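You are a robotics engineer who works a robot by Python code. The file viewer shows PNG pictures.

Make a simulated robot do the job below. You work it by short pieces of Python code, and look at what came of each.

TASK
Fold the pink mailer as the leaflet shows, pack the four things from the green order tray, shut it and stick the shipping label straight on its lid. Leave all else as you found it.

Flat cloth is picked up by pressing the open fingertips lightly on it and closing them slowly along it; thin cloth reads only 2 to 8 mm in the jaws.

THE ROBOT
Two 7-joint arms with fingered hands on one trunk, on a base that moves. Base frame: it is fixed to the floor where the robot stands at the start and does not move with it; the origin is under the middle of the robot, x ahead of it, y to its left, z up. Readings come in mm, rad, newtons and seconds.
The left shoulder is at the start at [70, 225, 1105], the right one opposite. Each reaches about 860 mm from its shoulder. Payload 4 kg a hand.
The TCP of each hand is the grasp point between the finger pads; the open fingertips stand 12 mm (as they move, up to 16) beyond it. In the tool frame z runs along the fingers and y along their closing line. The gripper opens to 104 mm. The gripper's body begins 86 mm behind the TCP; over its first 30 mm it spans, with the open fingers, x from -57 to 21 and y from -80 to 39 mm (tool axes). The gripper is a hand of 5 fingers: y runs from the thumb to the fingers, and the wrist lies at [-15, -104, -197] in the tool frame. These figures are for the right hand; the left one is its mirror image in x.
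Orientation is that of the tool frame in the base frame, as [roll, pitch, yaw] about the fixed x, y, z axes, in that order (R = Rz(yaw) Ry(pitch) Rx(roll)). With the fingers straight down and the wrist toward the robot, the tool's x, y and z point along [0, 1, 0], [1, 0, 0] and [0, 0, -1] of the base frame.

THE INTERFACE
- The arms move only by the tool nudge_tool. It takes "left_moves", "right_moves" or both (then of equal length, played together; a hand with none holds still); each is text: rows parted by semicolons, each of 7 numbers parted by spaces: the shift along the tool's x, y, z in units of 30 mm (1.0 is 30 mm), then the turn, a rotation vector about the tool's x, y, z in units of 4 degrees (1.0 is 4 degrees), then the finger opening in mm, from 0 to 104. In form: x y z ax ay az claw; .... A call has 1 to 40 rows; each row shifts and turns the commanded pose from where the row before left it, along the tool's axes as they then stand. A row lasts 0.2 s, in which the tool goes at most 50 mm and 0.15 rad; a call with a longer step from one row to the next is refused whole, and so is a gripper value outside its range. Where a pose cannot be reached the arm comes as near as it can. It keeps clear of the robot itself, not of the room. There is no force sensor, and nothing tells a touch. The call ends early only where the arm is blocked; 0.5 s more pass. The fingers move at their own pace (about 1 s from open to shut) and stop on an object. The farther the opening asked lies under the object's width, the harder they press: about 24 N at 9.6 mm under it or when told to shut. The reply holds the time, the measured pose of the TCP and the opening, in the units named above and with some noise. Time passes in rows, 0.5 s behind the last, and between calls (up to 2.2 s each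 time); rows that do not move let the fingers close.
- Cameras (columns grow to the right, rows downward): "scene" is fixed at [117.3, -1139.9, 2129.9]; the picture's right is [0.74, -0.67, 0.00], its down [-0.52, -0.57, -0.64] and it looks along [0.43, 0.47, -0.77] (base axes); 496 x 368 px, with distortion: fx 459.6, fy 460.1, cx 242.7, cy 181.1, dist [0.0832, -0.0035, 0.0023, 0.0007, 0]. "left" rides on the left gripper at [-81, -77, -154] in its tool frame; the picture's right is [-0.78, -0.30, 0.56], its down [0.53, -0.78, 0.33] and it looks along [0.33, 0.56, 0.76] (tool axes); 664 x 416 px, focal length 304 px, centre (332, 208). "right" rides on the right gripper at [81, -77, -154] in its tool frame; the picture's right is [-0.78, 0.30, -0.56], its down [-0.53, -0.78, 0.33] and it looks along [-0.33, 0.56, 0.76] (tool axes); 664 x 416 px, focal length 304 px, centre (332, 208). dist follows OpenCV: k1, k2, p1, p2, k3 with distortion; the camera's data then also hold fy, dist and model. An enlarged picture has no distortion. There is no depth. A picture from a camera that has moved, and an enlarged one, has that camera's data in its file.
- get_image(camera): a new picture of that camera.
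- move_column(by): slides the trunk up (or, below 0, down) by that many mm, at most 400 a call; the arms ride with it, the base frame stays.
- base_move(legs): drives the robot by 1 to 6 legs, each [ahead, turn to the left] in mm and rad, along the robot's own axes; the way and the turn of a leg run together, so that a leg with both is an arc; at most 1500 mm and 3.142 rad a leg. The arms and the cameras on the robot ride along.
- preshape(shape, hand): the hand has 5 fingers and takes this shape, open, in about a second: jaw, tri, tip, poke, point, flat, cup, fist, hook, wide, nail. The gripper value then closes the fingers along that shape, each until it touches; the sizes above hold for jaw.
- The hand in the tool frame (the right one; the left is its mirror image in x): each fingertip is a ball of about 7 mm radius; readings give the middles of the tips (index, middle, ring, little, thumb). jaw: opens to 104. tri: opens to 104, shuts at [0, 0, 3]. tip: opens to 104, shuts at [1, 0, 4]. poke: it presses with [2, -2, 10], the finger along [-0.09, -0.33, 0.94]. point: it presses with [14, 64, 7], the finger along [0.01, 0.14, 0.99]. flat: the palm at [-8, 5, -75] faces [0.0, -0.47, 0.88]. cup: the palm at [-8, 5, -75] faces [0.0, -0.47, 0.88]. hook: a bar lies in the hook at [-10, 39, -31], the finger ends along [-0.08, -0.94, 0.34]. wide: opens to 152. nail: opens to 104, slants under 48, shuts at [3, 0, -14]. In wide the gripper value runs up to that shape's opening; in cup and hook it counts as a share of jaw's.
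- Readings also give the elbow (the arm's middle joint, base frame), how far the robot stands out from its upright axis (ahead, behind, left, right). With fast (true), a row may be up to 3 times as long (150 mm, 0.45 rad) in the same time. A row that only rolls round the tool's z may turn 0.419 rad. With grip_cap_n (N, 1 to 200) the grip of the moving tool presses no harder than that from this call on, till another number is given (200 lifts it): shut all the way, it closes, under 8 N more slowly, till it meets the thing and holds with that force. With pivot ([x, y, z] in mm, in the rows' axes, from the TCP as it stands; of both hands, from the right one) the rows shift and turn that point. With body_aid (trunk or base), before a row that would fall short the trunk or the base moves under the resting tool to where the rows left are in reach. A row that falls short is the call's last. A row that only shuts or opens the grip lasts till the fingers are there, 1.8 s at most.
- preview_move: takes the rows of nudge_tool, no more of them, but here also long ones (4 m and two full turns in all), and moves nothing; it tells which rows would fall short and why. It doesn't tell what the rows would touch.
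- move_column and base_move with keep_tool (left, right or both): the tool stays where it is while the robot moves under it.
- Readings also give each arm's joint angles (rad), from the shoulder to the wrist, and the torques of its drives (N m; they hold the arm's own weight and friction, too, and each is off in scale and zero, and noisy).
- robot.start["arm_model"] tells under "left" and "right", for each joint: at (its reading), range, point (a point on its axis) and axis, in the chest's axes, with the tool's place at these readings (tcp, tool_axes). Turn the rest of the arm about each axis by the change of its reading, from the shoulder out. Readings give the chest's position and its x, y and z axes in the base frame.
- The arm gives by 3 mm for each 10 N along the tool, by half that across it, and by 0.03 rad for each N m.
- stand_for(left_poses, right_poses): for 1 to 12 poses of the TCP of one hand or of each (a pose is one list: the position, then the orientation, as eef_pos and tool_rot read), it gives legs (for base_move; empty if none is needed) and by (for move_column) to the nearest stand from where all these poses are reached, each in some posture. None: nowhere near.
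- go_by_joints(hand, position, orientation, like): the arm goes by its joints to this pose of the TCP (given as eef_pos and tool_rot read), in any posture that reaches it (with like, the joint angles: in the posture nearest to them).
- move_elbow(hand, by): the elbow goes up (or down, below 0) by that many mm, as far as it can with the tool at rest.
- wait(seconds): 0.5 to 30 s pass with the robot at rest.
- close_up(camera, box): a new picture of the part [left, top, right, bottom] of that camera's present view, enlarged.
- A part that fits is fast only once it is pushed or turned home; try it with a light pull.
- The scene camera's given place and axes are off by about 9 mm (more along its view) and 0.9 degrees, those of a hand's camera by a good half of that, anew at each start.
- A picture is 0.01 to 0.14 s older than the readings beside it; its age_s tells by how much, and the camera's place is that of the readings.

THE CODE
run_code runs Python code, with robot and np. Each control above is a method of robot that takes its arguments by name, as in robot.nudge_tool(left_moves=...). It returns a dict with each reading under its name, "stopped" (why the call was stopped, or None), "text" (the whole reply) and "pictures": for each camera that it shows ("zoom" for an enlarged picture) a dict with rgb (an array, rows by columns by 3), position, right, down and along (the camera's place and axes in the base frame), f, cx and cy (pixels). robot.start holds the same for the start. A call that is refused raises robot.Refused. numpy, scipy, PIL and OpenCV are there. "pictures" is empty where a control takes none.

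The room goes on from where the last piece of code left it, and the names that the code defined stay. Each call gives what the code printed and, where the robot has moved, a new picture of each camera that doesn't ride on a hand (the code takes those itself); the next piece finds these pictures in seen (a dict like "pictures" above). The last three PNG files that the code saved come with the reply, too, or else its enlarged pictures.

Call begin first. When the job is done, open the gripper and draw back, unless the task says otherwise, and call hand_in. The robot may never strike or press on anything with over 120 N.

Request:
begin()

```text
The code runs in /workdir/runs/start0.
clock: 0.0
left_eef_pos: [557.7, 52.7, 1082.5]
left_tool_rot: [-3.141, -0.001, 1.57]
left_opening: 103.6
left_shape: jaw
left_fingertips: [[-6.0, 58.3, 2.8], [11.0, 59.3, 3.7], [28.2, 60.3, 0.1], [43.0, 57.8, -18.7], [0.6, -59.2, 1.7]]
left_joint angles: [1.463, 0.278, -0.86, 1.716, 0.843, -2.011, 0.998]
left_joint torques: [16.48, -0.89, 5.97, 3.07, -0.59, 0.6, 0.04]
left_elbow: [389.7, 298.9, 1082.8]
right_eef_pos: [410.0, -436.3, 1038.1]
right_tool_rot: [3.14, 0.0, 1.571]
right_opening: 103.6
right_shape: jaw
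right_fingertips: [[5.7, 58.0, 3.3], [-10.9, 58.5, 3.6], [-28.1, 58.7, 0.6], [-42.1, 58.0, -18.6], [0.4, -58.8, 2.3]]
right_joint angles: [0.618, 2.033, -0.442, 2.108, 1.787, -0.955, 0.368]
right_joint torques: [2.75, 13.53, 5.59, -2.18, -0.13, 0.85, -0.08]
right_elbow: [4.1, -523.4, 1227.4]
trunk travel left (down, up): [-600.0, 340.0]
robot x, y, heading: [0.3, -0.2, -0.002]
stands out: [634.0, 270.0, 374.0, 598.0]
chest position: [0.1, -0.8, 1104.2]
chest axes: [[1.0, 0.0, -0.0002], [0.0, 1.0, 0.0001], [0.0002, -0.0001, 1.0]]
at 0 s; pictures: scene
```

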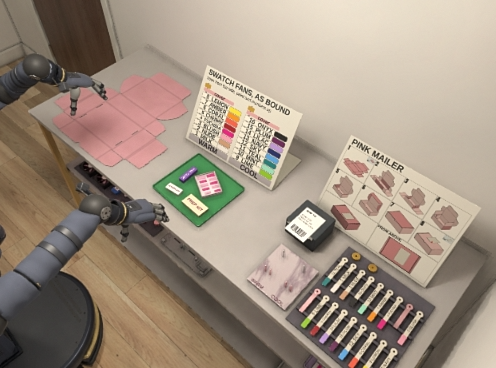

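```python
from PIL import Image
import json
print(robot.start.keys())
print(robot.start["arm_model"])
def save(p,name):
    Image.fromarray(np.asarray(p['rgb']).astype(np.uint8)).save(name)
r=robot.close_up(camera="scene",box=[315,130,485,290]); save(r['pictures']['zoom'],'a.png'); print(r['pictures']['zoom']['rgb'].shape)
r=robot.close_up(camera="scene",box=[40,60,210,180]); save(r['pictures']['zoom'],'b.png')
r=robot.close_up(camera="scene",box=[145,140,345,260]); save(r['pictures']['zoom'],'c.png')
print(r['text'])
```

```text
dict_keys(['stopped', 'text', 'clock', 'left_eef_pos', 'left_tool_rot', 'left_opening', 'left_shape', 'left_fingertips', 'left_joint angles', 'left_joint torques', 'left_elbow', 'right_eef_pos', 'right_tool_rot', 'right_opening', 'right_shape', 'right_fingertips', 'right_joint angles', 'right_joint torques', 'right_elbow', 'trunk travel left (down, up)', 'robot x, y, heading', 'stands out', 'chest position', 'chest axes', 'pictures', 'arm_model'])
{'left': {'at': [1.46346, 0.27786, -0.85992, 1.71548, 0.84212, -2.0101, 0.99798], 'range': [[-1.15192, 2.96706], [-0.40143, 2.56563], [-2.56563, 2.56563], [0.03491, 2.51327], [-2.86234, 2.86234], [-2.00713, 2.00713], [-3.00197, 3.00197]], 'point': [[69.8, 155.2, 0.1], [69.8, 225.2, 0.0], [164.5, 252.3, -10.1], [390.9, 301.1, -21.4], [424.1, 229.0, 41.4], [452.7, 68.7, 175.2], [485.8, 68.7, 131.3]], 'axis': [[0.0, -1.0, 0.0001], [0.107, 0.0001, 0.9943], [-0.9561, -0.2743, 0.1029], [0.0969, -0.6276, -0.7725], [-0.1358, 0.7605, -0.635], [-0.6711, -0.5421, -0.5057], [-0.6019, 0.0001, 0.7986]], 'slides': [False, False, False, False, False, False, False], 'tcp': [557.2, 53.7, -22.0], 'tool_axes': [[0.0, 1.0, -0.0001], [1.0, 0.0, 0.0001], [0.0001, -0.0001, -1.0]]}, 'right': {'at': [0.61854, 2.03348, -0.44192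, 2.10818, 1.78669, -0.95417, 0.36896], 'range': [[-1.15192, 2.96706], [-0.40143, 2.56563], [-2.56563, 2.56563], [0.03491, 2.51327], [-2.86234, 2.86234], [-2.00713, 2.00713], [-3.00197, 3.00197]], 'point': [[69.8, -154.8, 0.1], [69.8, -224.8, 0.1], [44.2, -313.4, 36.1], [3.6, -523.9, 124.4], [103.8, -512.1, 132.5], [305.2, -450.1, 131.7], [338.3, -450.1, 87.8]], 'axis': [[0.0, -1.0, 0.0001], [-0.8147, -0.0001, -0.5799], [-0.2589, -0.8948, 0.3638], [-0.1206, 0.4036, 0.907], [0.9558, 0.294, -0.0037], [0.2878, -0.9327, 0.2172], [0.602, -0.0002, -0.7985]], 'slides': [False, False, False, False, False, False, False], 'tcp': [409.7, -435.1, -65.6], 'tool_axes': [[0.0002, 1.0, -0.0001], [1.0, -0.0002, 0.0002], [0.0002, -0.0001, -1.0]]}}
(369, 496, 3)
2.49 times; it has an f, cx and cy of its own
at 0 s; pictures: a.png, b.png, c.png
```

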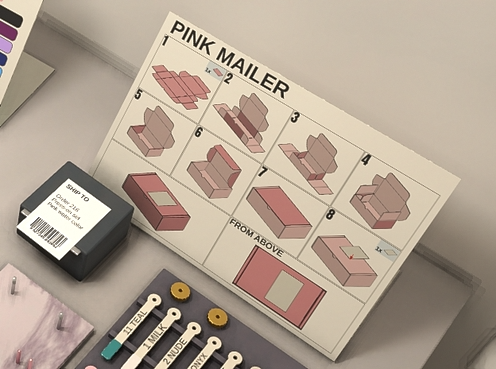

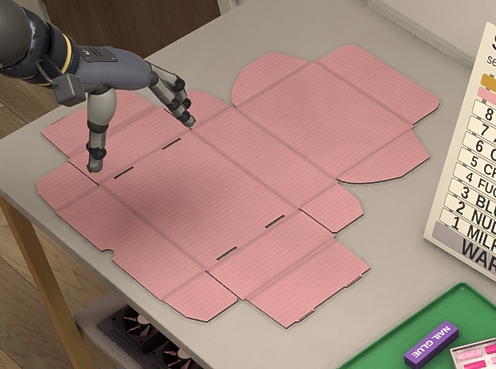

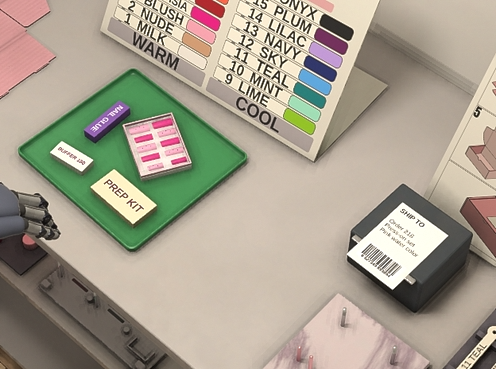

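```python
r=robot.close_up(camera="scene",box=[340,145,415,205]); save(r['pictures']['zoom'],'a.png')
r=robot.close_up(camera="scene",box=[390,165,470,225]); save(r['pictures']['zoom'],'b.png')
r=robot.close_up(camera="scene",box=[350,185,450,260]); save(r['pictures']['zoom'],'c.png')
```

```text
at 0 s; pictures: a.png, b.png, c.png
```

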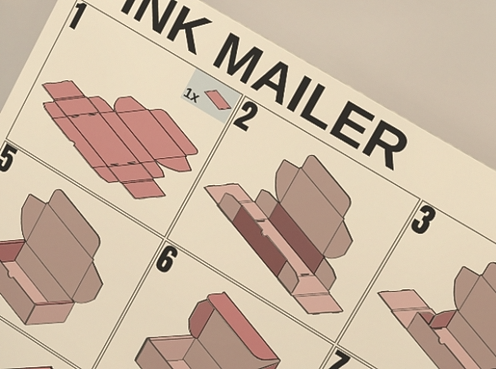

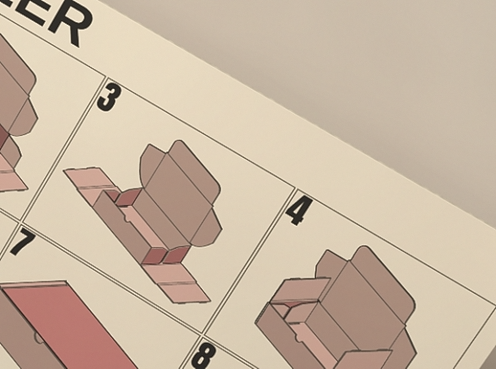

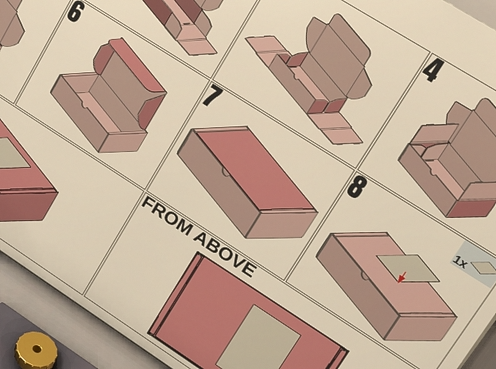

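```python
for c in ['left','right']:
    r=robot.get_image(camera=c); p=r['pictures'][c]; save(p,c+'.png'); print({k:v for k,v in p.items() if k!='rgb'})
print({k:v for k,v in robot.start['pictures']['scene'].items() if k!='rgb'})
```

```text
{'position': array([ 481.5,  -27.4, 1235.3]), 'right': array([-0.296 , -0.7762, -0.5566]), 'down': array([-0.7772,  0.5346, -0.3321]), 'along': array([ 0.5553,  0.3343, -0.7615]), 'f': 304.5, 'cx': 332.0, 'cy': 208.0, 'age_s': 0.029}
{'position': array([ 333.5, -355. , 1193.8]), 'right': array([ 0.2942, -0.7769,  0.5566]), 'down': array([-0.7771, -0.5335, -0.3339]), 'along': array([ 0.5564, -0.3343, -0.7607]), 'f': 304.5, 'cx': 332.0, 'cy': 208.0, 'age_s': 0.023}
{'position': array([  117.3, -1139.9,  2129.9]), 'right': array([ 0.7383, -0.6745,  0.    ]), 'down': array([-0.518 , -0.5669, -0.6405]), 'along': array([ 0.432 ,  0.4729, -0.768 ]), 'f': 459.6, 'cx': 242.7, 'cy': 181.1, 'fy': 460.1, 'dist': array([ 0.0832, -0.0035,  0.0023,  0.0007,  0.    ]), 'model': 'radial', 'age_s': 0.032}
at 0 s; pictures: left.png, right.png
```

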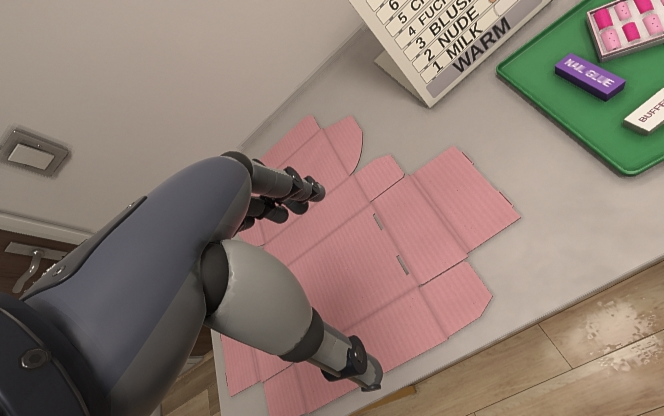

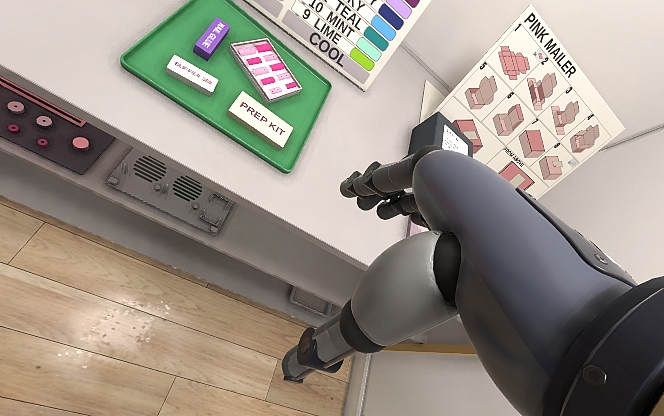

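```python
import cv2
r=robot.close_up(camera="right",box=[430,0,640,200]); p=r['pictures']['zoom']; print(p['rgb'].shape); save(p,'a.png')
r=robot.close_up(camera="right",box=[480,40,590,115]); p=r['pictures']['zoom']; save(p,'b.png')
r=robot.close_up(camera="scene",box=[320,170,400,235]); save(r['pictures']['zoom'],'c.png')
```

```text
(416, 664, 3)
at 0 s; pictures: a.png, b.png, c.png
```

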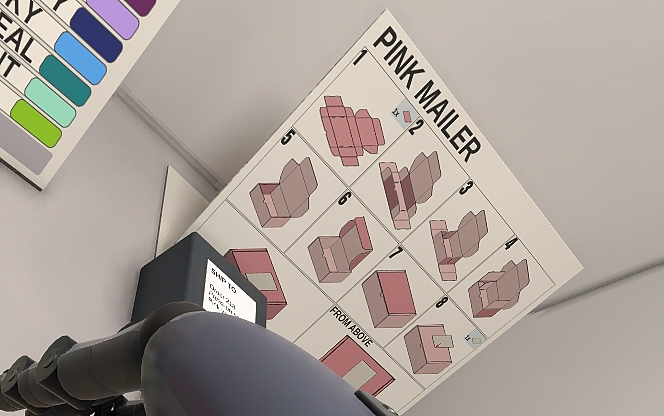

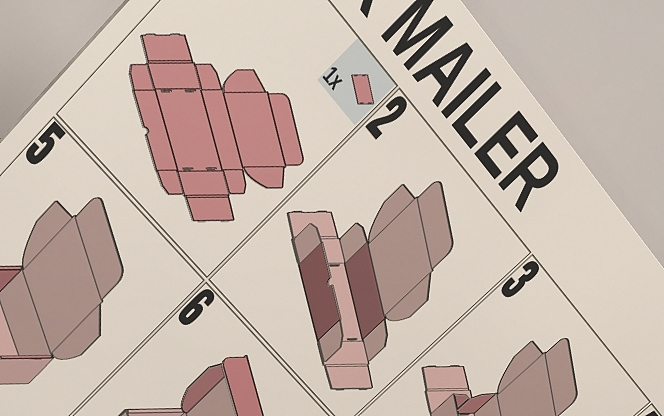

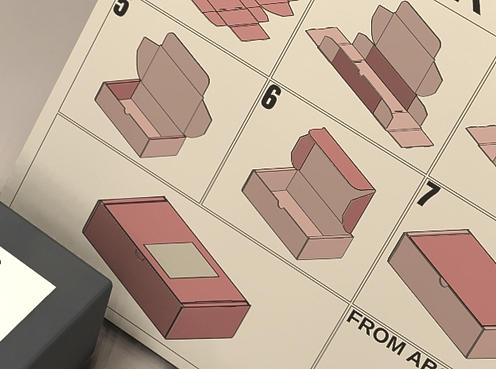

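```python
lib = r'''
import numpy as np, cv2
from PIL import Image, ImageDraw
from scipy.spatial.transform import Rotation as Rot
from scipy.optimize import least_squares
np.set_printoptions(precision=1,suppress=True,linewidth=160)
def save(p,name):
    a=p['rgb'] if isinstance(p,dict) else p
    Image.fromarray(np.asarray(a).astype(np.uint8)).save(name)
def camR(p): return np.array([p['right'],p['down'],p['along']],float)
def ray(p,u,v):
    fy=p.get('fy',p['f'])
    if 'dist' in p and p['dist'] is not None and np.any(np.abs(p['dist'])>0):
        K=np.array([[p['f'],0,p['cx']],[0,fy,p['cy']],[0,0,1]])
        x,y=cv2.undistortPoints(np.array([[[u,v]]],float),K,np.array(p['dist'],float))[0,0]
    else: x,y=(u-p['cx'])/p['f'],(v-p['cy'])/fy
    d=camR(p).T@np.array([x,y,1.]); return np.array(p['position'],float),d/np.linalg.norm(d)
def onz(p,u,v,z):
    o,d=ray(p,u,v); return o+d*(z-o[2])/d[2]
def onplane(p,u,v,p0,n):
    o,d=ray(p,u,v); n=np.array(n,float); return o+d*((np.array(p0)-o)@n)/(d@n)
def proj(p,P):
    P=np.asarray(P,float); q=(P-np.array(p['position']))@camR(p).T
    x=q[...,0]/q[...,2]; y=q[...,1]/q[...,2]
    if 'dist' in p and p['dist'] is not None:
        k1,k2,p1,p2,k3=p['dist']; r2=x*x+y*y; f=1+k1*r2+k2*r2*r2+k3*r2**3
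        x,y=x*f+2*p1*x*y+p2*(r2+2*x*x), y*f+p1*(r2+2*y*y)+2*p2*x*y
    return np.stack([p['f']*x+p['cx'],p.get('fy',p['f'])*y+p['cy']],-1)
def tri(obs):
    A=np.zeros((3,3));b=np.zeros(3);rs=[]
    for p,u,v in obs:
        o,d=ray(p,u,v);M=np.eye(3)-np.outer(d,d);A+=M;b+=M@o;rs.append((o,M))
    X=np.linalg.solve(A,b); return X,[round(float(np.linalg.norm(M@(X-o))),1) for o,M in rs]
def ortho(p,z,x0,x1,y0,y1,s=2.0,grid=50):
    # picture: up = +x, left = +y
    H=int((x1-x0)*s);W=int((y1-y0)*s)
    X=x1-(np.arange(H)+0.0)/s;Y=y1-(np.arange(W)+0.0)/s
    P=np.stack([np.repeat(X[:,None],W,1),np.repeat(Y[None,:],H,0),np.full((H,W),float(z))],-1)
    uv=proj(p,P).astype(np.float32)
    dep=(P-np.array(p['position']))@np.array(p['along']); uv[dep<=0]=-10
    im=cv2.remap(np.asarray(p['rgb']).astype(np.uint8),uv[...,0],uv[...,1],cv2.INTER_CUBIC)
    if grid:
        for x in np.arange(np.ceil(x0/grid)*grid,x1,grid):
            r=int(round((x1-x)*s)); cv2.line(im,(0,r),(12,r),(0,0,255),1); cv2.putText(im,str(int(x)),(14,r+4),0,0.4,(0,0,255),1)
            for y in np.arange(np.ceil(y0/grid)*grid,y1,grid):
                c=int(round((y1-y)*s)); cv2.drawMarker(im,(c,r),(0,0,255),cv2.MARKER_CROSS,5,1)
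        for y in np.arange(np.ceil(y0/grid)*grid,y1,grid):
            c=int(round((y1-y)*s)); cv2.line(im,(c,0),(c,12),(0,0,255),1); cv2.putText(im,str(int(y)),(c-12,24),0,0.4,(0,0,255),1)
    return im
'''
open('lib.py','w').write(lib); exec(lib)
L0=robot.get_image(camera='left')['pictures']['left']
R0=robot.get_image(camera='right')['pictures']['right']
Z=robot.close_up(camera="scene",box=[40,60,210,180])['pictures']['zoom']
print({k:v for k,v in Z.items() if k!='rgb'})
print(tri([(L0,456,146),(Z,370,268)]))
print(tri([(L0,521,217),(Z,287,328)]))
print(tri([(L0,467,258),(Z,240,299)]))
print(tri([(L0,315,115),(Z,438,103)]))
Z2=robot.close_up(camera="scene",box=[145,140,345,260])['pictures']['zoom']
print(tri([(L0,429,107),(Z,424,237)]))
print(tri([(R0,365,92),(Z2,314,160)]))
print(tri([(R0,288,172),(Z2,132,250)]))
print(tri([(R0,121,62),(Z2,19,152),(L0,628,175)]))
```

```text
{'position': array([  117.3, -1139.9,  2129.9]), 'right': array([ 0.7, -0.7,  0. ]), 'down': array([-0.5, -0.6, -0.6]), 'along': array([ 0.4,  0.5, -0.8]), 'f': 1363.4, 'cx': 592.5, 'cy': 364.7, 'age_s': 0.032}
(array([716.5, -62.3, 877.7]), [3.9, 3.9])
(array([590.5, -69.7, 873.9]), [3.7, 3.7])
(array([572.4,  -1.4, 886.8]), [6.1, 6.1])
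(array([960.6, 105.4, 885.8]), [20.0, 20.0])
(array([800.3, -65.5, 876.3]), [5.8, 5.8])
(array([ 862.1, -473.5,  865.6]), [14.8, 14.8])
(array([ 579.5, -416.3,  876.8]), [5.6, 5.6])
(array([ 583.6, -176.6,  855.5]), [19.1, 15.8, 6.6])
at 0 s; pictures: 015_zoom.png, 016_zoom.png
```

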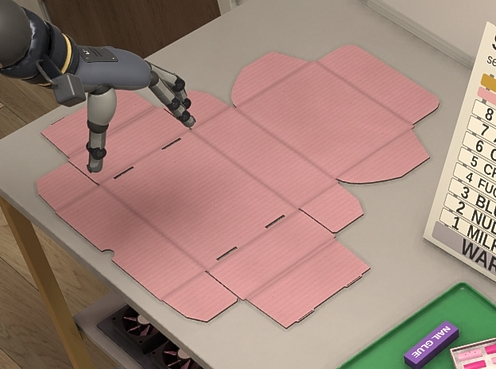

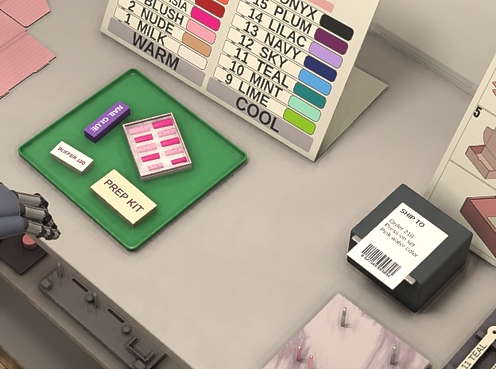

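```python
S0=robot.get_image(camera='scene')['pictures']['scene']
save(ortho(S0,870,450,1100,-1200,450,0.8,100),'a.png')
save(ortho(Z,872,480,1030,-120,420,1.6,50),'b.png')
save(ortho(L0,872,480,1030,-120,420,1.6,50),'c.png')
```

```text
at 0 s; pictures: a.png, b.png, c.png
```

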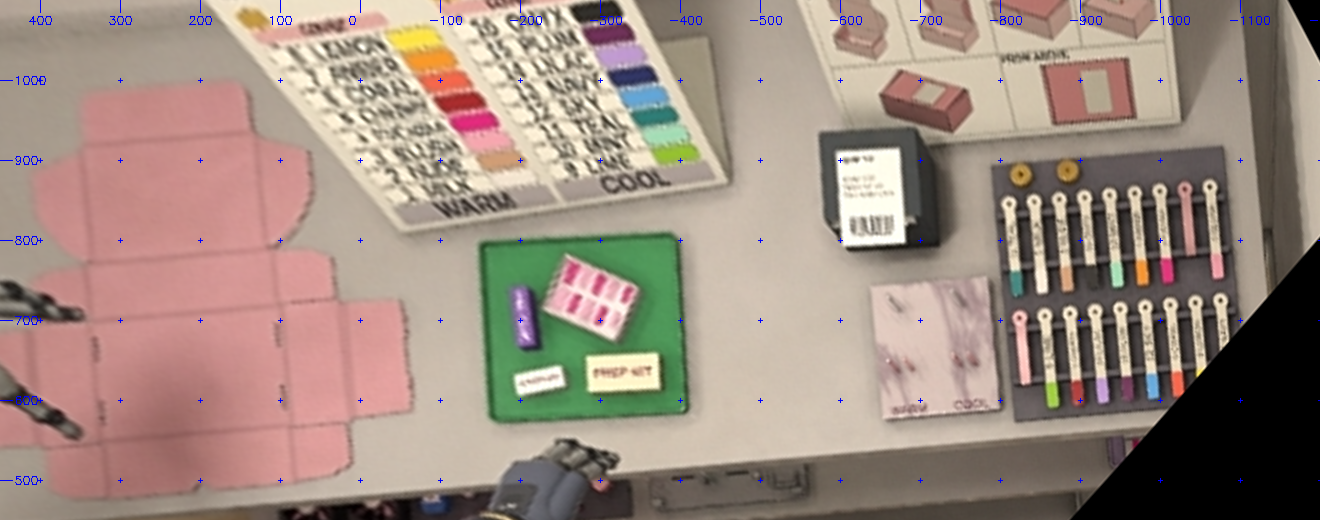

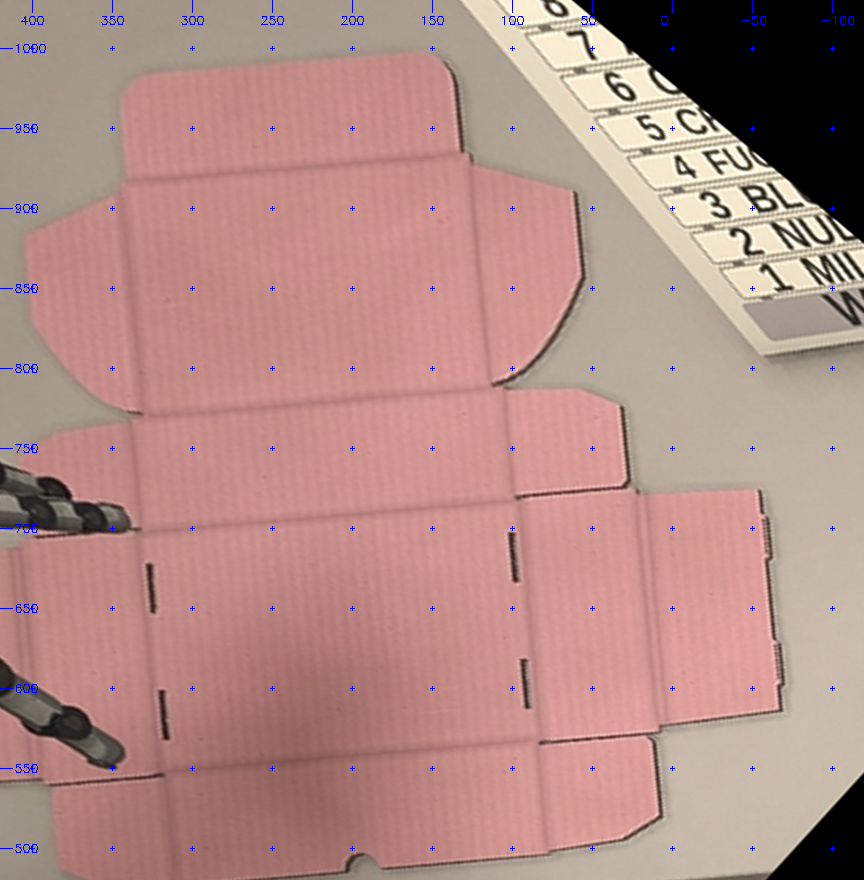

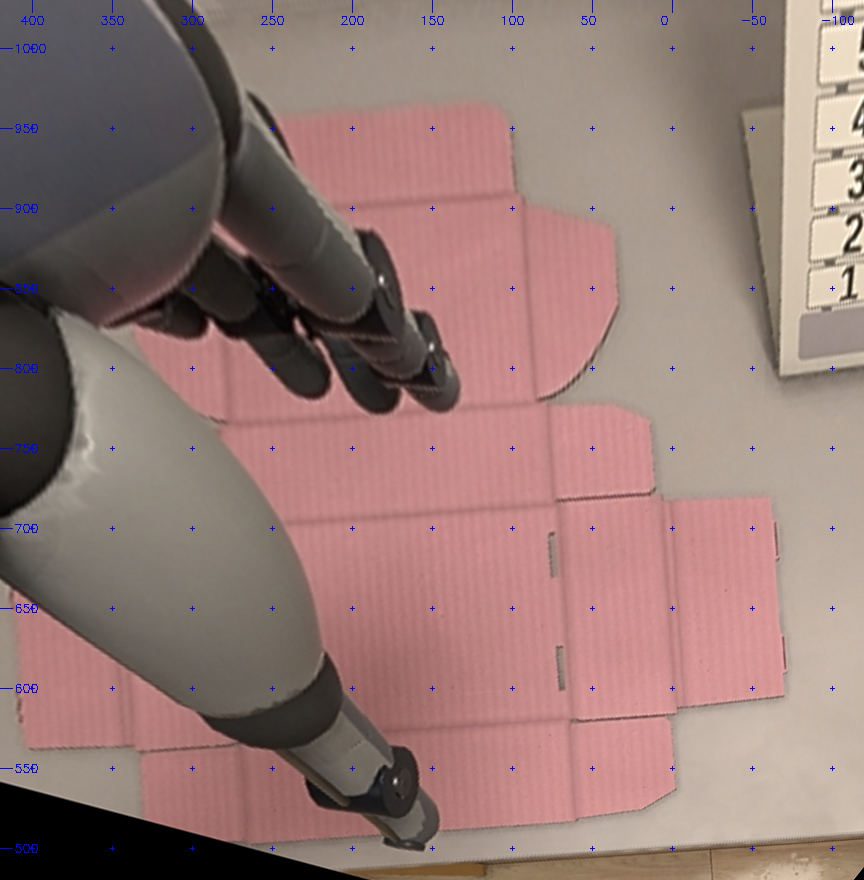

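```python
lib2 = r'''
ST={'r':None}
def upd(r):
    if 'left_eef_pos' in r: ST['r']=r
    return r
def pose(h):
    r=ST['r']; return np.array(r[h+'_eef_pos'],float), Rot.from_euler('xyz',r[h+'_tool_rot']).as_matrix()
RD=np.array([[0,1,0],[1,0,0],[0,0,-1.]]).T  # columns: tool axes in base
def Rx(d): return Rot.from_euler('x',d,degrees=True).as_matrix()
def Ry(d): return Rot.from_euler('y',d,degrees=True).as_matrix()
def Rz(d): return Rot.from_euler('z',d,degrees=True).as_matrix()
def rpy(R): return [float(a) for a in Rot.from_matrix(R).as_euler('xyz')]
CMD={}
OPEN={'left':104.,'right':104.}
def sync(h=None):
    for k in ([h] if h else ['left','right']): CMD[k]=pose(k)
def nrows(p0,R0,p1,R1,step,rstep):
    a=np.linalg.norm(Rot.from_matrix(R0.T@R1).as_rotvec())
    return int(max(1,np.ceil(np.linalg.norm(p1-p0)/step-1e-6),np.ceil(a/rstep-1e-6)))
def interp(p0,R0,p1,R1,n):
    rv=Rot.from_matrix(R0.T@R1).as_rotvec()
    return [(p0+(p1-p0)*k/n,R0@Rot.from_rotvec(rv*k/n).as_matrix()) for k in range(1,n+1)]
def rows_of(p,R,seq):
    out=[]
    for (p1,R1,o) in seq:
        d=R.T@(p1-p)/30; a=np.degrees(Rot.from_matrix(R.T@R1).as_rotvec())/4
        out.append(' '.join('%.5f'%v for v in list(d)+list(a))+' %.2f'%o); p,R=p1,R1
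    return '; '.join(out)
def expand(W,step,rstep):
    # W: dict hand -> list of (p,R,open) of equal length; None = keep
    hs=list(W); cur={h:(CMD[h][0],CMD[h][1],OPEN[h]) for h in hs}; seq={h:[] for h in hs}
    for i in range(len(W[hs[0]])):
        tg={}
        for h in hs:
            w=W[h][i]
            if w is None: w=(None,None,None)
            w=tuple(w)+(None,)*(3-len(w))
            tg[h]=(cur[h][0] if w[0] is None else np.array(w[0],float),cur[h][1] if w[1] is None else w[1],cur[h][2] if w[2] is None else float(w[2]))
        n=max(nrows(cur[h][0],cur[h][1],tg[h][0],tg[h][1],step,rstep) for h in hs)
        for h in hs:
            for k,(p,R) in enumerate(interp(cur[h][0],cur[h][1],tg[h][0],tg[h][1],n)):
                seq[h].append((p,R,cur[h][2]+(tg[h][2]-cur[h][2])*(k+1)/n))
            cur[h]=tg[h]
    return seq
def report(hs=('left','right')):
    for h in hs:
        p,R=pose(h); e=p-CMD[h][0]; a=np.degrees(Rot.from_matrix(R@CMD[h][1].T).as_rotvec())
        print(h,'at',p,'err',e,'roterr',a,'open',ST['r'][h+'_opening'])
def move(left=None,right=None,step=30,rstep=0.12,quiet=False,**kw):
    W={h:w for h,w in (('left',left),('right',right)) if w is not None}
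    seq=expand(W,step,rstep); hs=list(W); n=len(seq[hs[0]]); r=None
    for i in range(0,n,40):
        a={h+'_moves':rows_of(*CMD[h],seq[h][i:i+40]) for h in hs}
        r=upd(robot.nudge_tool(**a,**kw))
        for h in hs:
            l=seq[h][i:i+40][-1]; CMD[h]=(l[0],l[1]); OPEN[h]=l[2]
        if r['stopped']:
            print('STOPPED:',r['stopped']); print(r['text'][:600]); report(hs); 
            for h in hs: sync(h)
            return r
    if not quiet: report(hs)
    return r
def preview(left=None,right=None):
    W={h:w for h,w in (('left',left),('right',right)) if w is not None}
    seq=expand(W,1000,3.0)
    r=robot.preview_move(**{h+'_moves':rows_of(*CMD[h],seq[h]) for h in W}); return r['text']
def img(c):
    r=robot.get_image(camera=c); p=r['pictures'][c]
    if c!='scene': p['hand']=pose(c)
    p['cam']=c
    return p
def zoom(c,box):
    p=robot.close_up(camera=c,box=[int(b) for b in box])['pictures']['zoom']
    if c!='scene': p['hand']=pose(c)
    p['cam']=c
    return p
'''
open('lib2.py','w').write(lib2); exec(lib2)
upd(robot.start); sync()
np.set_printoptions(precision=1,suppress=True)
V=[img('left')]
r=move(left=[([560,170,1120],RD)]); print(r['text']); print(r.keys(), r['pictures'].keys())
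V.append(img('left')); save(V[-1],'a.png')
```

```text
left at [ 558.5  168.  1118.7] err [-1.5 -2.  -1.3] roterr [ 0.1  0.  -0. ] open 103.6
clock: 1.5
left_eef_pos: [558.5, 168.0, 1118.7]
left_tool_rot: [-3.141, -0.001, 1.57]
left_opening: 103.6
left_shape: jaw
left_fingertips: [[-6.0, 58.3, 2.8], [11.0, 59.3, 3.7], [28.2, 60.3, 0.1], [43.0, 57.8, -18.7], [0.6, -59.2, 1.7]]
left_joint angles: [1.667, 0.656, -1.012, 1.749, 1.173, -1.824, 0.918]
left_joint torques: [14.78, -1.67, 6.44, 1.21, -0.63, 0.66, 0.09]
left_elbow: [338.9, 413.0, 1141.3]
right_eef_pos: [410.1, -436.2, 1037.9]
right_tool_rot: [3.14, 0.0, 1.571]
right_opening: 103.6
right_shape: jaw
right_fingertips: [[5.7, 58.0, 3.3], [-10.9, 58.5, 3.6], [-28.1, 58.7, 0.6], [-42.1, 58.0, -18.6], [0.4, -58.8, 2.3]]
right_joint angles: [0.618, 2.033, -0.443, 2.108, 1.787, -0.953, 0.368]
right_joint torques: [2.87, 13.73, 5.71, -2.19, -0.12, 0.78, -0.07]
right_elbow: [5.1, -525.9, 1229.8]
left joints allow a turn about the tool's z of: [2.094, -1.92]
trunk travel left (down, up): [-600.0, 340.0]
robot x, y, heading: [0.3, -0.2, -0.002]
stands out: [636.0, 270.0, 492.0, 598.0]
chest position: [0.0, -0.6, 1104.3]
chest axes: [[1.0, 0.0, -0.0001], [0.0, 1.0, 0.0], [0.0001, 0.0, 1.0]]
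dict_keys(['stopped', 'text', 'clock', 'left_eef_pos', 'left_tool_rot', 'left_opening', 'left_shape', 'left_fingertips', 'left_joint angles', 'left_joint torques', 'left_elbow', 'right_eef_pos', 'right_tool_rot', 'right_opening', 'right_shape', 'right_fingertips', 'right_joint angles', 'right_joint torques', 'right_elbow', "left joints allow a turn about the tool's z of", 'trunk travel left (down, up)', 'robot x, y, heading', 'stands out', 'chest position', 'chest axes', 'pictures']) dict_keys([])
at 2 s; pictures: scene, a.png
```

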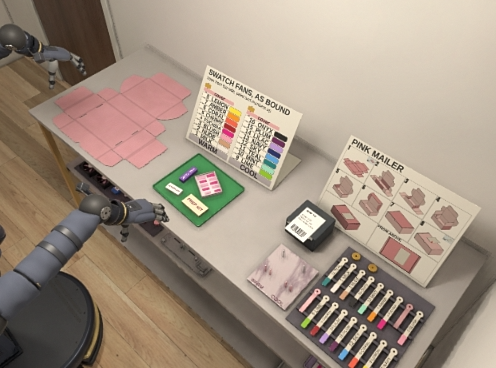

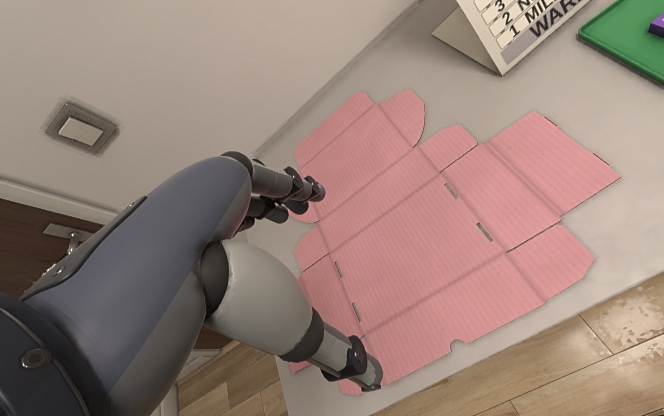

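```python
print(tri([(V[0],456,146),(V[1],534,110)]))
print(tri([(V[0],521,217),(V[1],620,178)]))
print(tri([(V[0],429,107),(V[1],502,75)]))
move(left=[([600,260,1120],RD)]); V.append(img('left')); save(V[-1],'a.png')
move(left=[([620,260,1060],Rz(-30)@RD)]); V.append(img('left')); save(V[-1],'b.png')
move(left=[([620,330,1120],Rz(-15)@Ry(15)@RD)]); V.append(img('left')); save(V[-1],'c.png')
```

```text
(array([752.4, -68.9, 818.2]), [1.8, 1.8])
(array([611. , -76.4, 819.2]), [0.4, 0.4])
(array([832. , -71.4, 831.2]), [0.1, 0.1])
left at [ 600.5  259.2 1120.4] err [ 0.5 -0.8  0.4] roterr [ 0.1  0.  -0. ] open 103.6
left at [ 620.1  262.5 1059.2] err [ 0.1  2.5 -0.8] roterr [ 0.1 -0.1 -0.1] open 103.6
left at [ 618.9  331.7 1119.6] err [-1.1  1.7 -0.4] roterr [0.1 0.  0.3] open 103.6
at 6 s; pictures: scene, a.png, b.png, c.png
```

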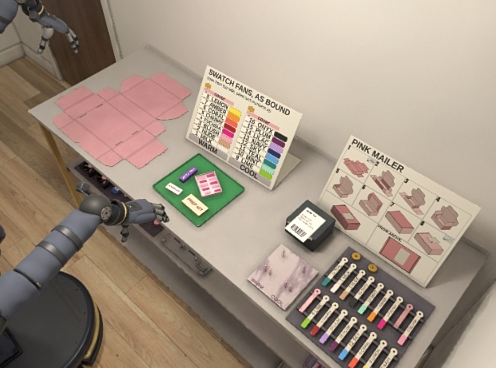

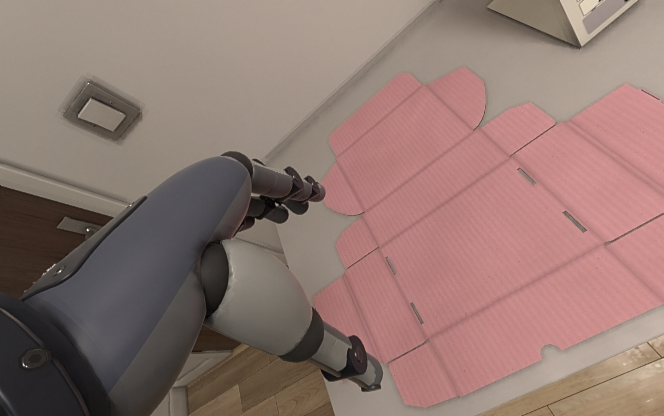

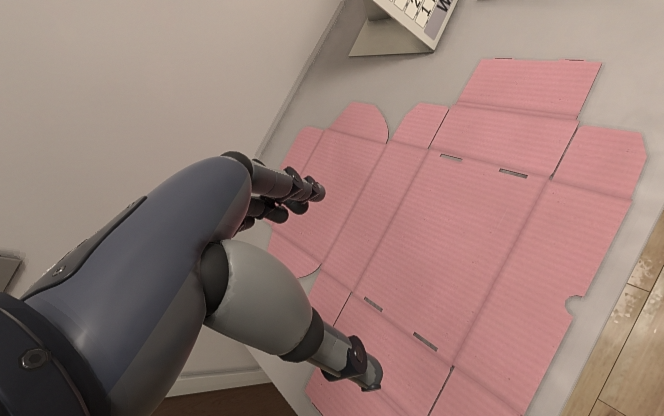

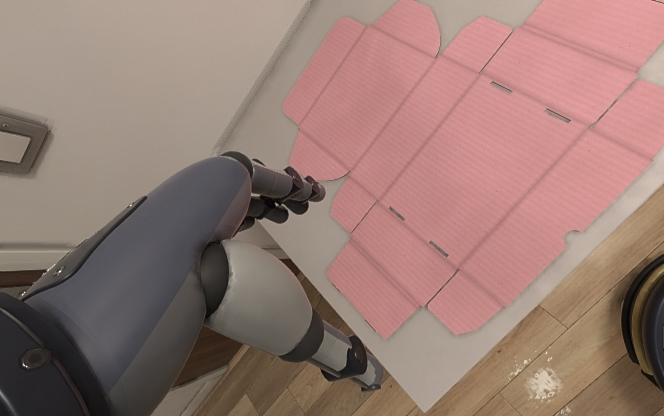

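```python
lib3=r'''
CAL={'left':np.zeros(6),'right':np.zeros(6),'scene':np.zeros(6)}
def corr(p,c=None):
    # apply mount correction (camera-frame shift mm, rotvec deg)
    c=CAL[p['cam']] if c is None else c
    raw=p.get('raw',None) or {k:np.array(p[k],float) for k in ('position','right','down','along')}
    R=np.array([raw['right'],raw['down'],raw['along']]).T
    U,_,Vt=np.linalg.svd(R); R=U@Vt
    q=dict(p); q['raw']=raw; q['position']=raw['position']+R@c[:3]
    R2=R@Rot.from_rotvec(np.radians(c[3:])).as_matrix()
    q['right'],q['down'],q['along']=R2[:,0],R2[:,1],R2[:,2]
    return q
def look(c): return corr(img(c))
def lookz(c,box): return corr(zoom(c,box))
'''
open('lib3.py','w').write(lib3); exec(lib3)
obs={'RF':{0:(379,221),1:(451,190),2:(526,176),3:(451,157),4:(501,87)},
'RN':{0:(403,265),1:(485,232),2:(575,222),3:(513,174),4:(558,116)},
'LF':{1:(338,269),2:(391,266),3:(373,304),4:(397,213)},
'LN':{1:(357,311),2:(417,313),3:(426,342),4:(438,248)},
'c1':{0:(456,146),1:(534,110),2:(626,82),3:(483,58)},
'c2':{0:(521,217),1:(620,178),3:(604,62)},
}
names=list(obs)
def res(x):
    c=x[:6]; z=x[6]; out=[c[:3]/4,c[3:]/0.4]
    Q=[corr(v,c) for v in V]
    for i,n in enumerate(names):
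        P=np.array([x[7+2*i],x[8+2*i],z])
        for k,uv in obs[n].items(): out.append((proj(Q[k],P)-uv)/0.7)
    return np.concatenate(out)
x0=np.concatenate([np.zeros(6),[820]]+[onz(V[1],*obs[n][1],820)[:2] for n in names])
s=least_squares(res,x0); print(s.x.round(2), np.sqrt(np.mean(s.fun**2))); print(np.sqrt(np.diag(np.linalg.inv(s.jac.T@s.jac))))
CAL['left']=s.x[:6].copy(); ZT=s.x[6]
save(ortho(corr(V[4]),ZT,480,1060,-120,500,1.6,50),'a.png')
save(ortho(corr(V[3]),ZT,480,1060,-120,500,1.6,50),'b.png')
```

```text
[  3.2  -1.4   1.4  -0.4  -0.1   0.  818.4 709.4  87.8 627.4  82.3 692.4 317.2 611.6 311.2 749.7 -67.9 609.  -76.6] 1.0450721104465979
[2.3 2.3 2.  0.2 0.2 0.2 2.4 1.  1.  1.  1.1 1.1 1.2 1.2 1.1 1.2 1.2 1.1 1.3]
at 6 s; pictures: a.png, b.png
```

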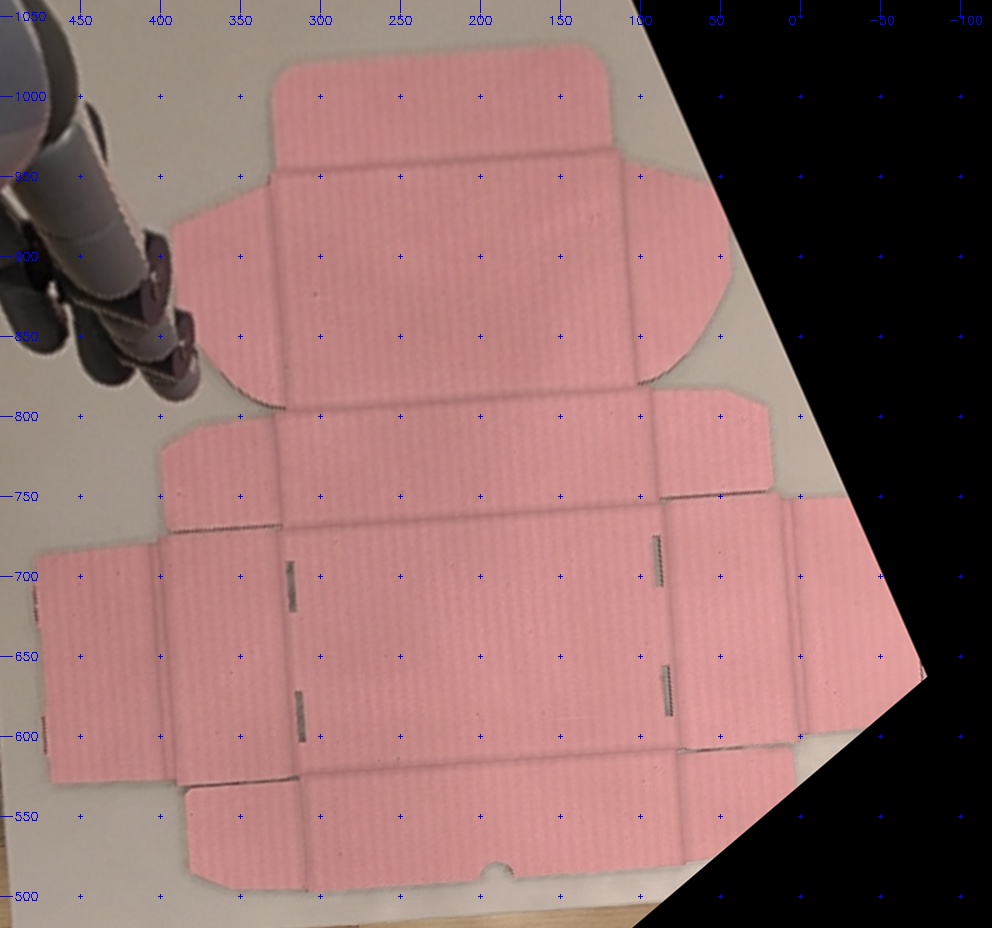

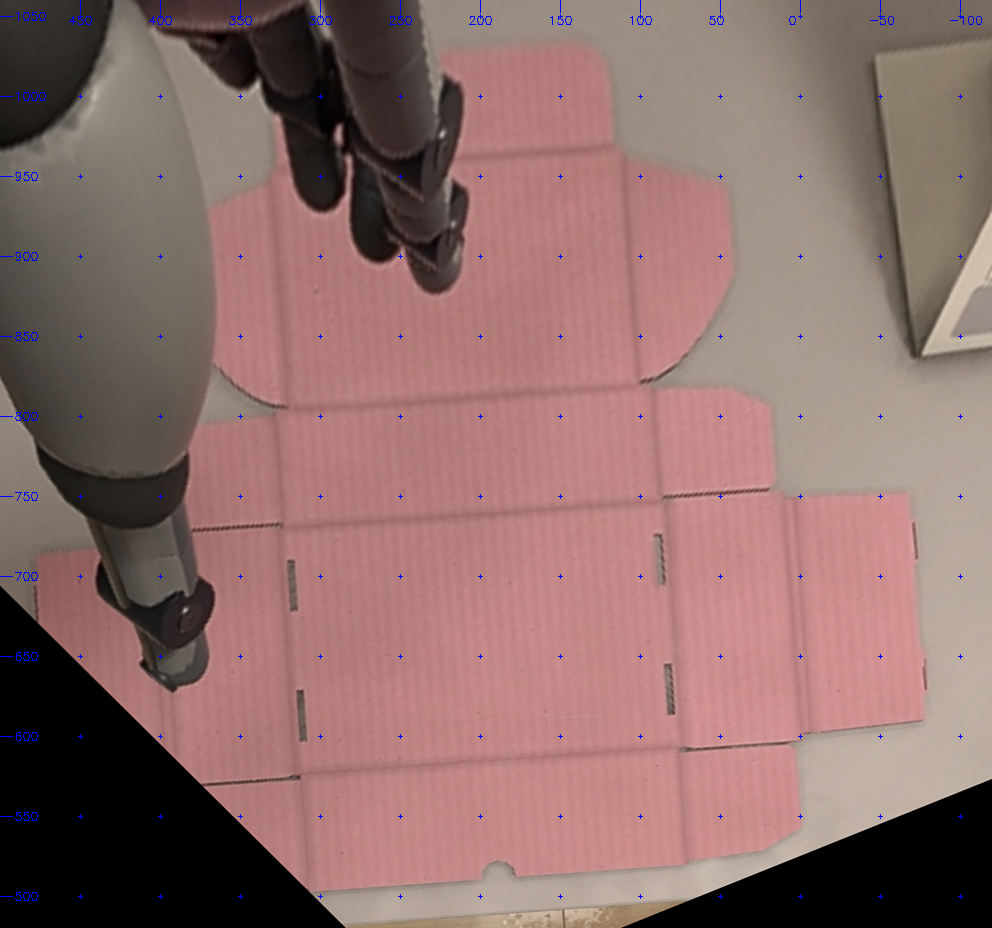

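```python
lib4=r'''
BX={'c':np.array([660.2,199.6,818.4]),'a':4.05}
def B(u,v,w=0): return BX['c']+Rz(BX['a'])@np.array([u,v,w],float)
def Binv(P): return (np.asarray(P,float)-BX['c'])@Rz(BX['a'])
def BR(R): return Rz(BX['a'])@R
def orthoB(p,w,u0,u1,v0,v1,s=2.0,grid=20,lab=True):
    q=dict(p); Rm=Rz(BX['a'])
    q['position']=Binv(p['position'])
    for k in ('right','down','along'): q[k]=np.array(p[k])@Rm
    return ortho(q,w,u0,u1,v0,v1,s,grid)
'''
open('lib4.py','w').write(lib4); exec(lib4)
Za=zoom('scene',[45,65,200,180]); save(Za,'c.png')
za=corr(zoom('left',[260,100,520,340])); zb=corr(zoom('left',[400,0,664,200])); zc=corr(zoom('left',[270,0,500,200]))
save(orthoB(za,0,-170,170,0,310,2.8,20),'a.png')
save(orthoB(zc,0,60,390,-200,210,2.6,20),'b.png')
```

```text
at 6 s; pictures: c.png, a.png, b.png
```

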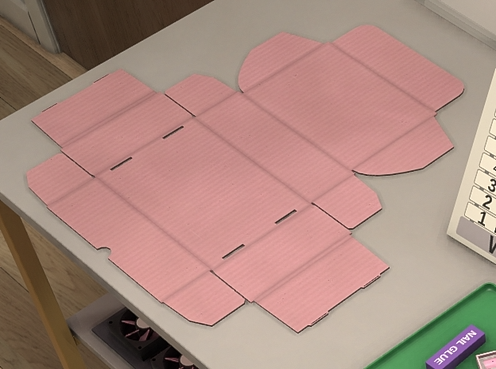

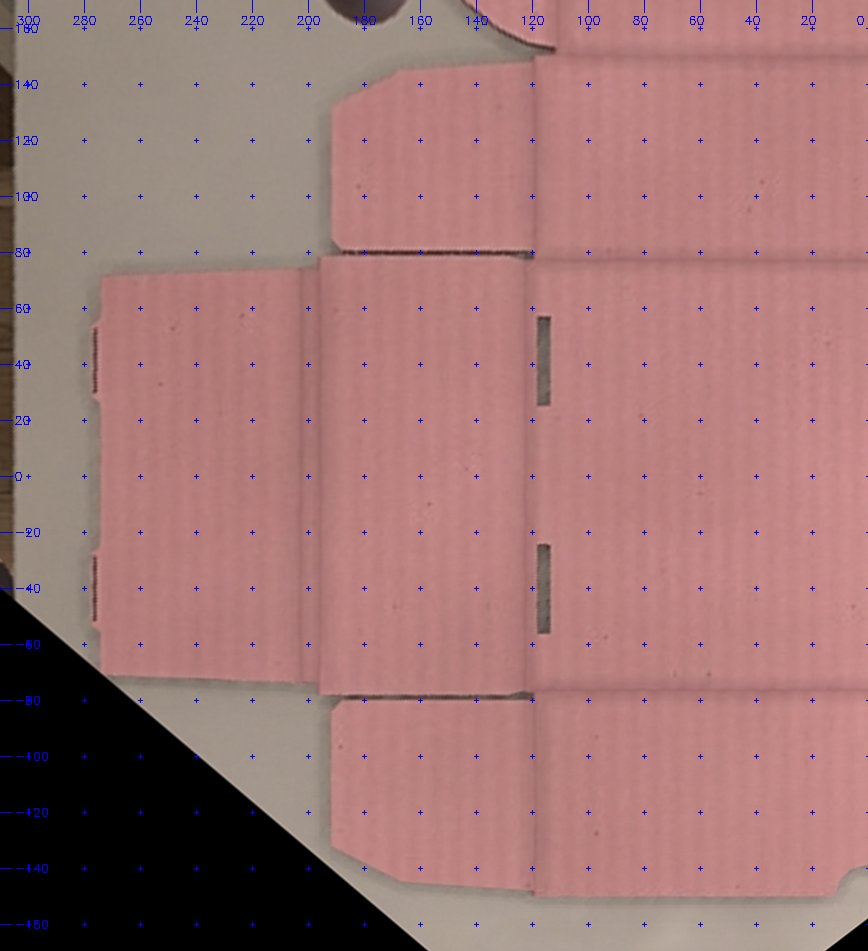

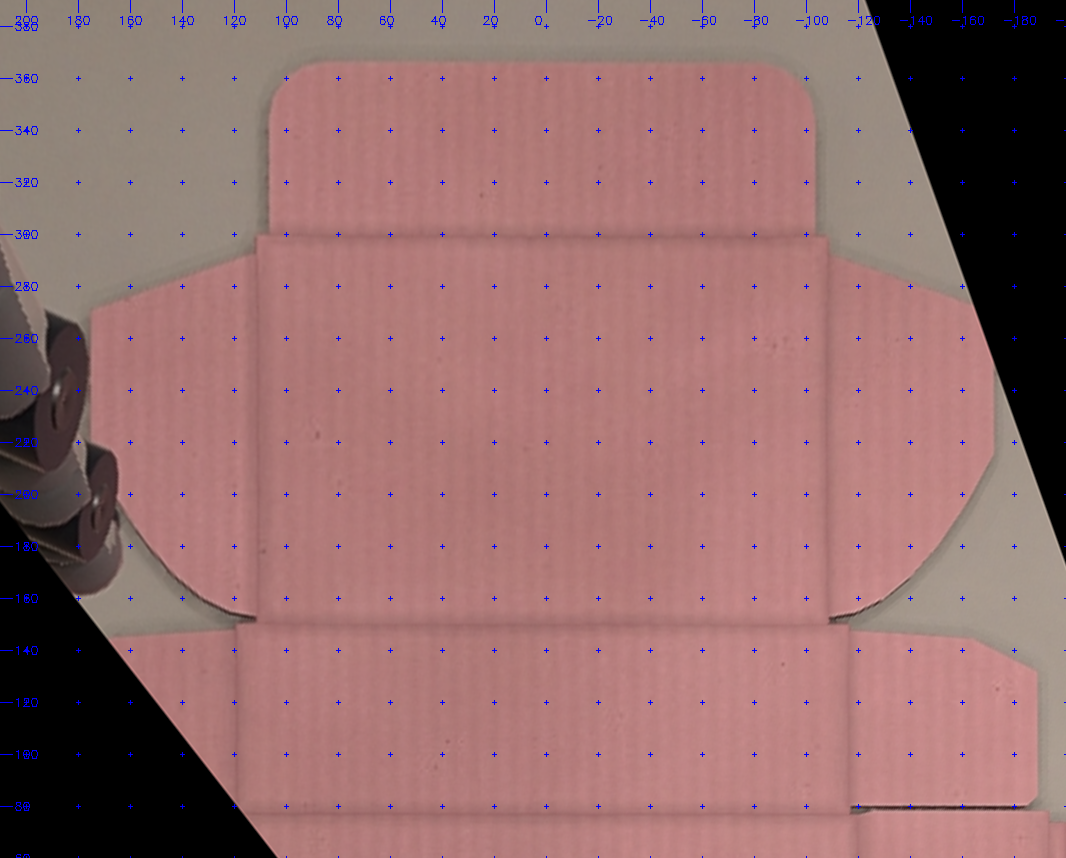

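```python
BX['c']=B(0,1.0,0)
pts=[((41,114.7),(173,133)),((-41,114.7),(121,164)),((41,-114.7),(286,217)),((-41,-114.7),(233,251)),((72,-272.5),(389,267.5)),((-72,-272.5),(298,331)),((72,272.5),(120,69)),((-72,272.5),(31,120)),((272,-173.5),(453,146)),((299,-109),(435,111)),((299,109),(334,41)),((272,173.5),(281,32))]
def res(c):
    q=corr(Za,c); return np.concatenate([c[:3]/20,c[3:]/1.5]+[(proj(q,B(*a))-np.array(b))/0.8 for a,b in pts])
s=least_squares(res,np.zeros(6)); print(s.x.round(2),np.sqrt(np.mean(s.fun[6:]**2))); CAL['scene']=s.x
move(left=[([430,300,1100],RD)],right=[([400,-330,1100],RD)])
r=upd(robot.base_move(legs=[[0,np.radians(53.3)],[202,0],[0,np.radians(4.05-53.3)]])); print(r['text']); sync()
```

```text
[ 5.2 14.8 -3.7 -0.7  0.9  0.8] 1.9435055865691417
left at [ 430.   300.5 1100.3] err [0.  0.5 0.3] roterr [ 0.1 -0.   0.2] open 103.6
right at [ 401.5 -327.8 1100.3] err [1.5 2.2 0.3] roterr [-0.  0.  0.] open 103.6
clock: 14.0
left_eef_pos: [525.7, 495.3, 1101.0]
left_tool_rot: [3.141, 0.001, 1.649]
left_opening: 103.6
left_shape: jaw
left_fingertips: [[-6.0, 58.3, 2.8], [11.0, 59.3, 3.7], [28.2, 60.3, 0.1], [43.0, 57.8, -18.7], [0.6, -59.2, 1.7]]
left_joint angles: [1.62, 1.244, -0.881, 2.173, 1.485, -1.772, 0.86]
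left_joint torques: [8.63, -1.49, 5.29, -0.09, -0.48, 0.71, 0.09]
left_elbow: [270.7, 707.4, 1120.6]
right_eef_pos: [544.2, -132.7, 1100.3]
right_tool_rot: [3.141, 0.0, 1.648]
right_opening: 103.8
right_shape: jaw
right_fingertips: [[5.7, 58.0, 3.3], [-10.9, 58.5, 3.6], [-28.1, 58.7, 0.6], [-42.1, 58.0, -18.6], [0.4, -58.8, 2.3]]
right_joint angles: [0.342, 2.159, 0.086, 2.222, 1.904, -1.044, 0.679]
right_joint torques: [2.88, 12.71, 4.76, -3.64, -0.27, 0.82, -0.01]
right_elbow: [182.1, -333.6, 1283.0]
trunk travel left (down, up): [-598.0, 342.0]
robot x, y, heading: [120.1, 166.7, 0.072]
stands out: [506.0, 270.0, 608.0, 580.0]
chest position: [120.0, 163.6, 1102.7]
chest axes: [[0.9972, 0.0751, -0.0001], [-0.0751, 0.9972, 0.0002], [0.0001, -0.0002, 1.0]]
at 14 s; pictures: scene
```

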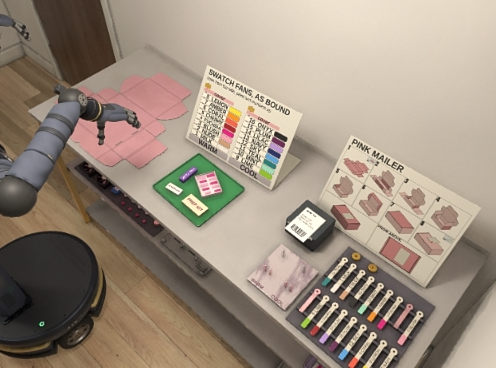

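```python
VR=[]
move(right=[(B(-80,-20,290),BR(RD))]); VR.append(look('right')); save(VR[-1],'a.png')
move(right=[(B(-40,-70,230),BR(Rz(30)@RD))]); VR.append(look('right')); save(VR[-1],'b.png')
move(right=[(B(-40,-130,290),BR(Rz(15)@Ry(15)@RD))]); VR.append(look('right')); save(VR[-1],'c.png')
move(right=[(B(-40,-160,200),BR(Rz(50)@RD))]); VR.append(look('right'))
print(ST['r']['right_joint angles'],ST['r']['right_elbow'])
```

```text
right at [ 576.3  128.  1108.1] err [ -5.4 -47.   -0.3] roterr [-0.1  0.1  0. ] open 103.8
right at [ 618.7   80.9 1046.9] err [ -6.5 -47.   -1.5] roterr [ 0.1 -0.3 -0.1] open 103.8
right at [ 624.3   21.7 1106. ] err [ -5.1 -46.4  -2.4] roterr [0.3 0.  0.2] open 103.8
right at [ 625.7   -9.  1016.8] err [ -5.8 -47.2  -1.6] roterr [ 0.   0.2 -0. ] open 103.8
[-0.883, 2.051, 1.084, 1.967, 1.953, -0.941, -0.084] [361.4, -329.0, 1204.9]
at 21 s; pictures: scene, a.png, b.png, c.png
```

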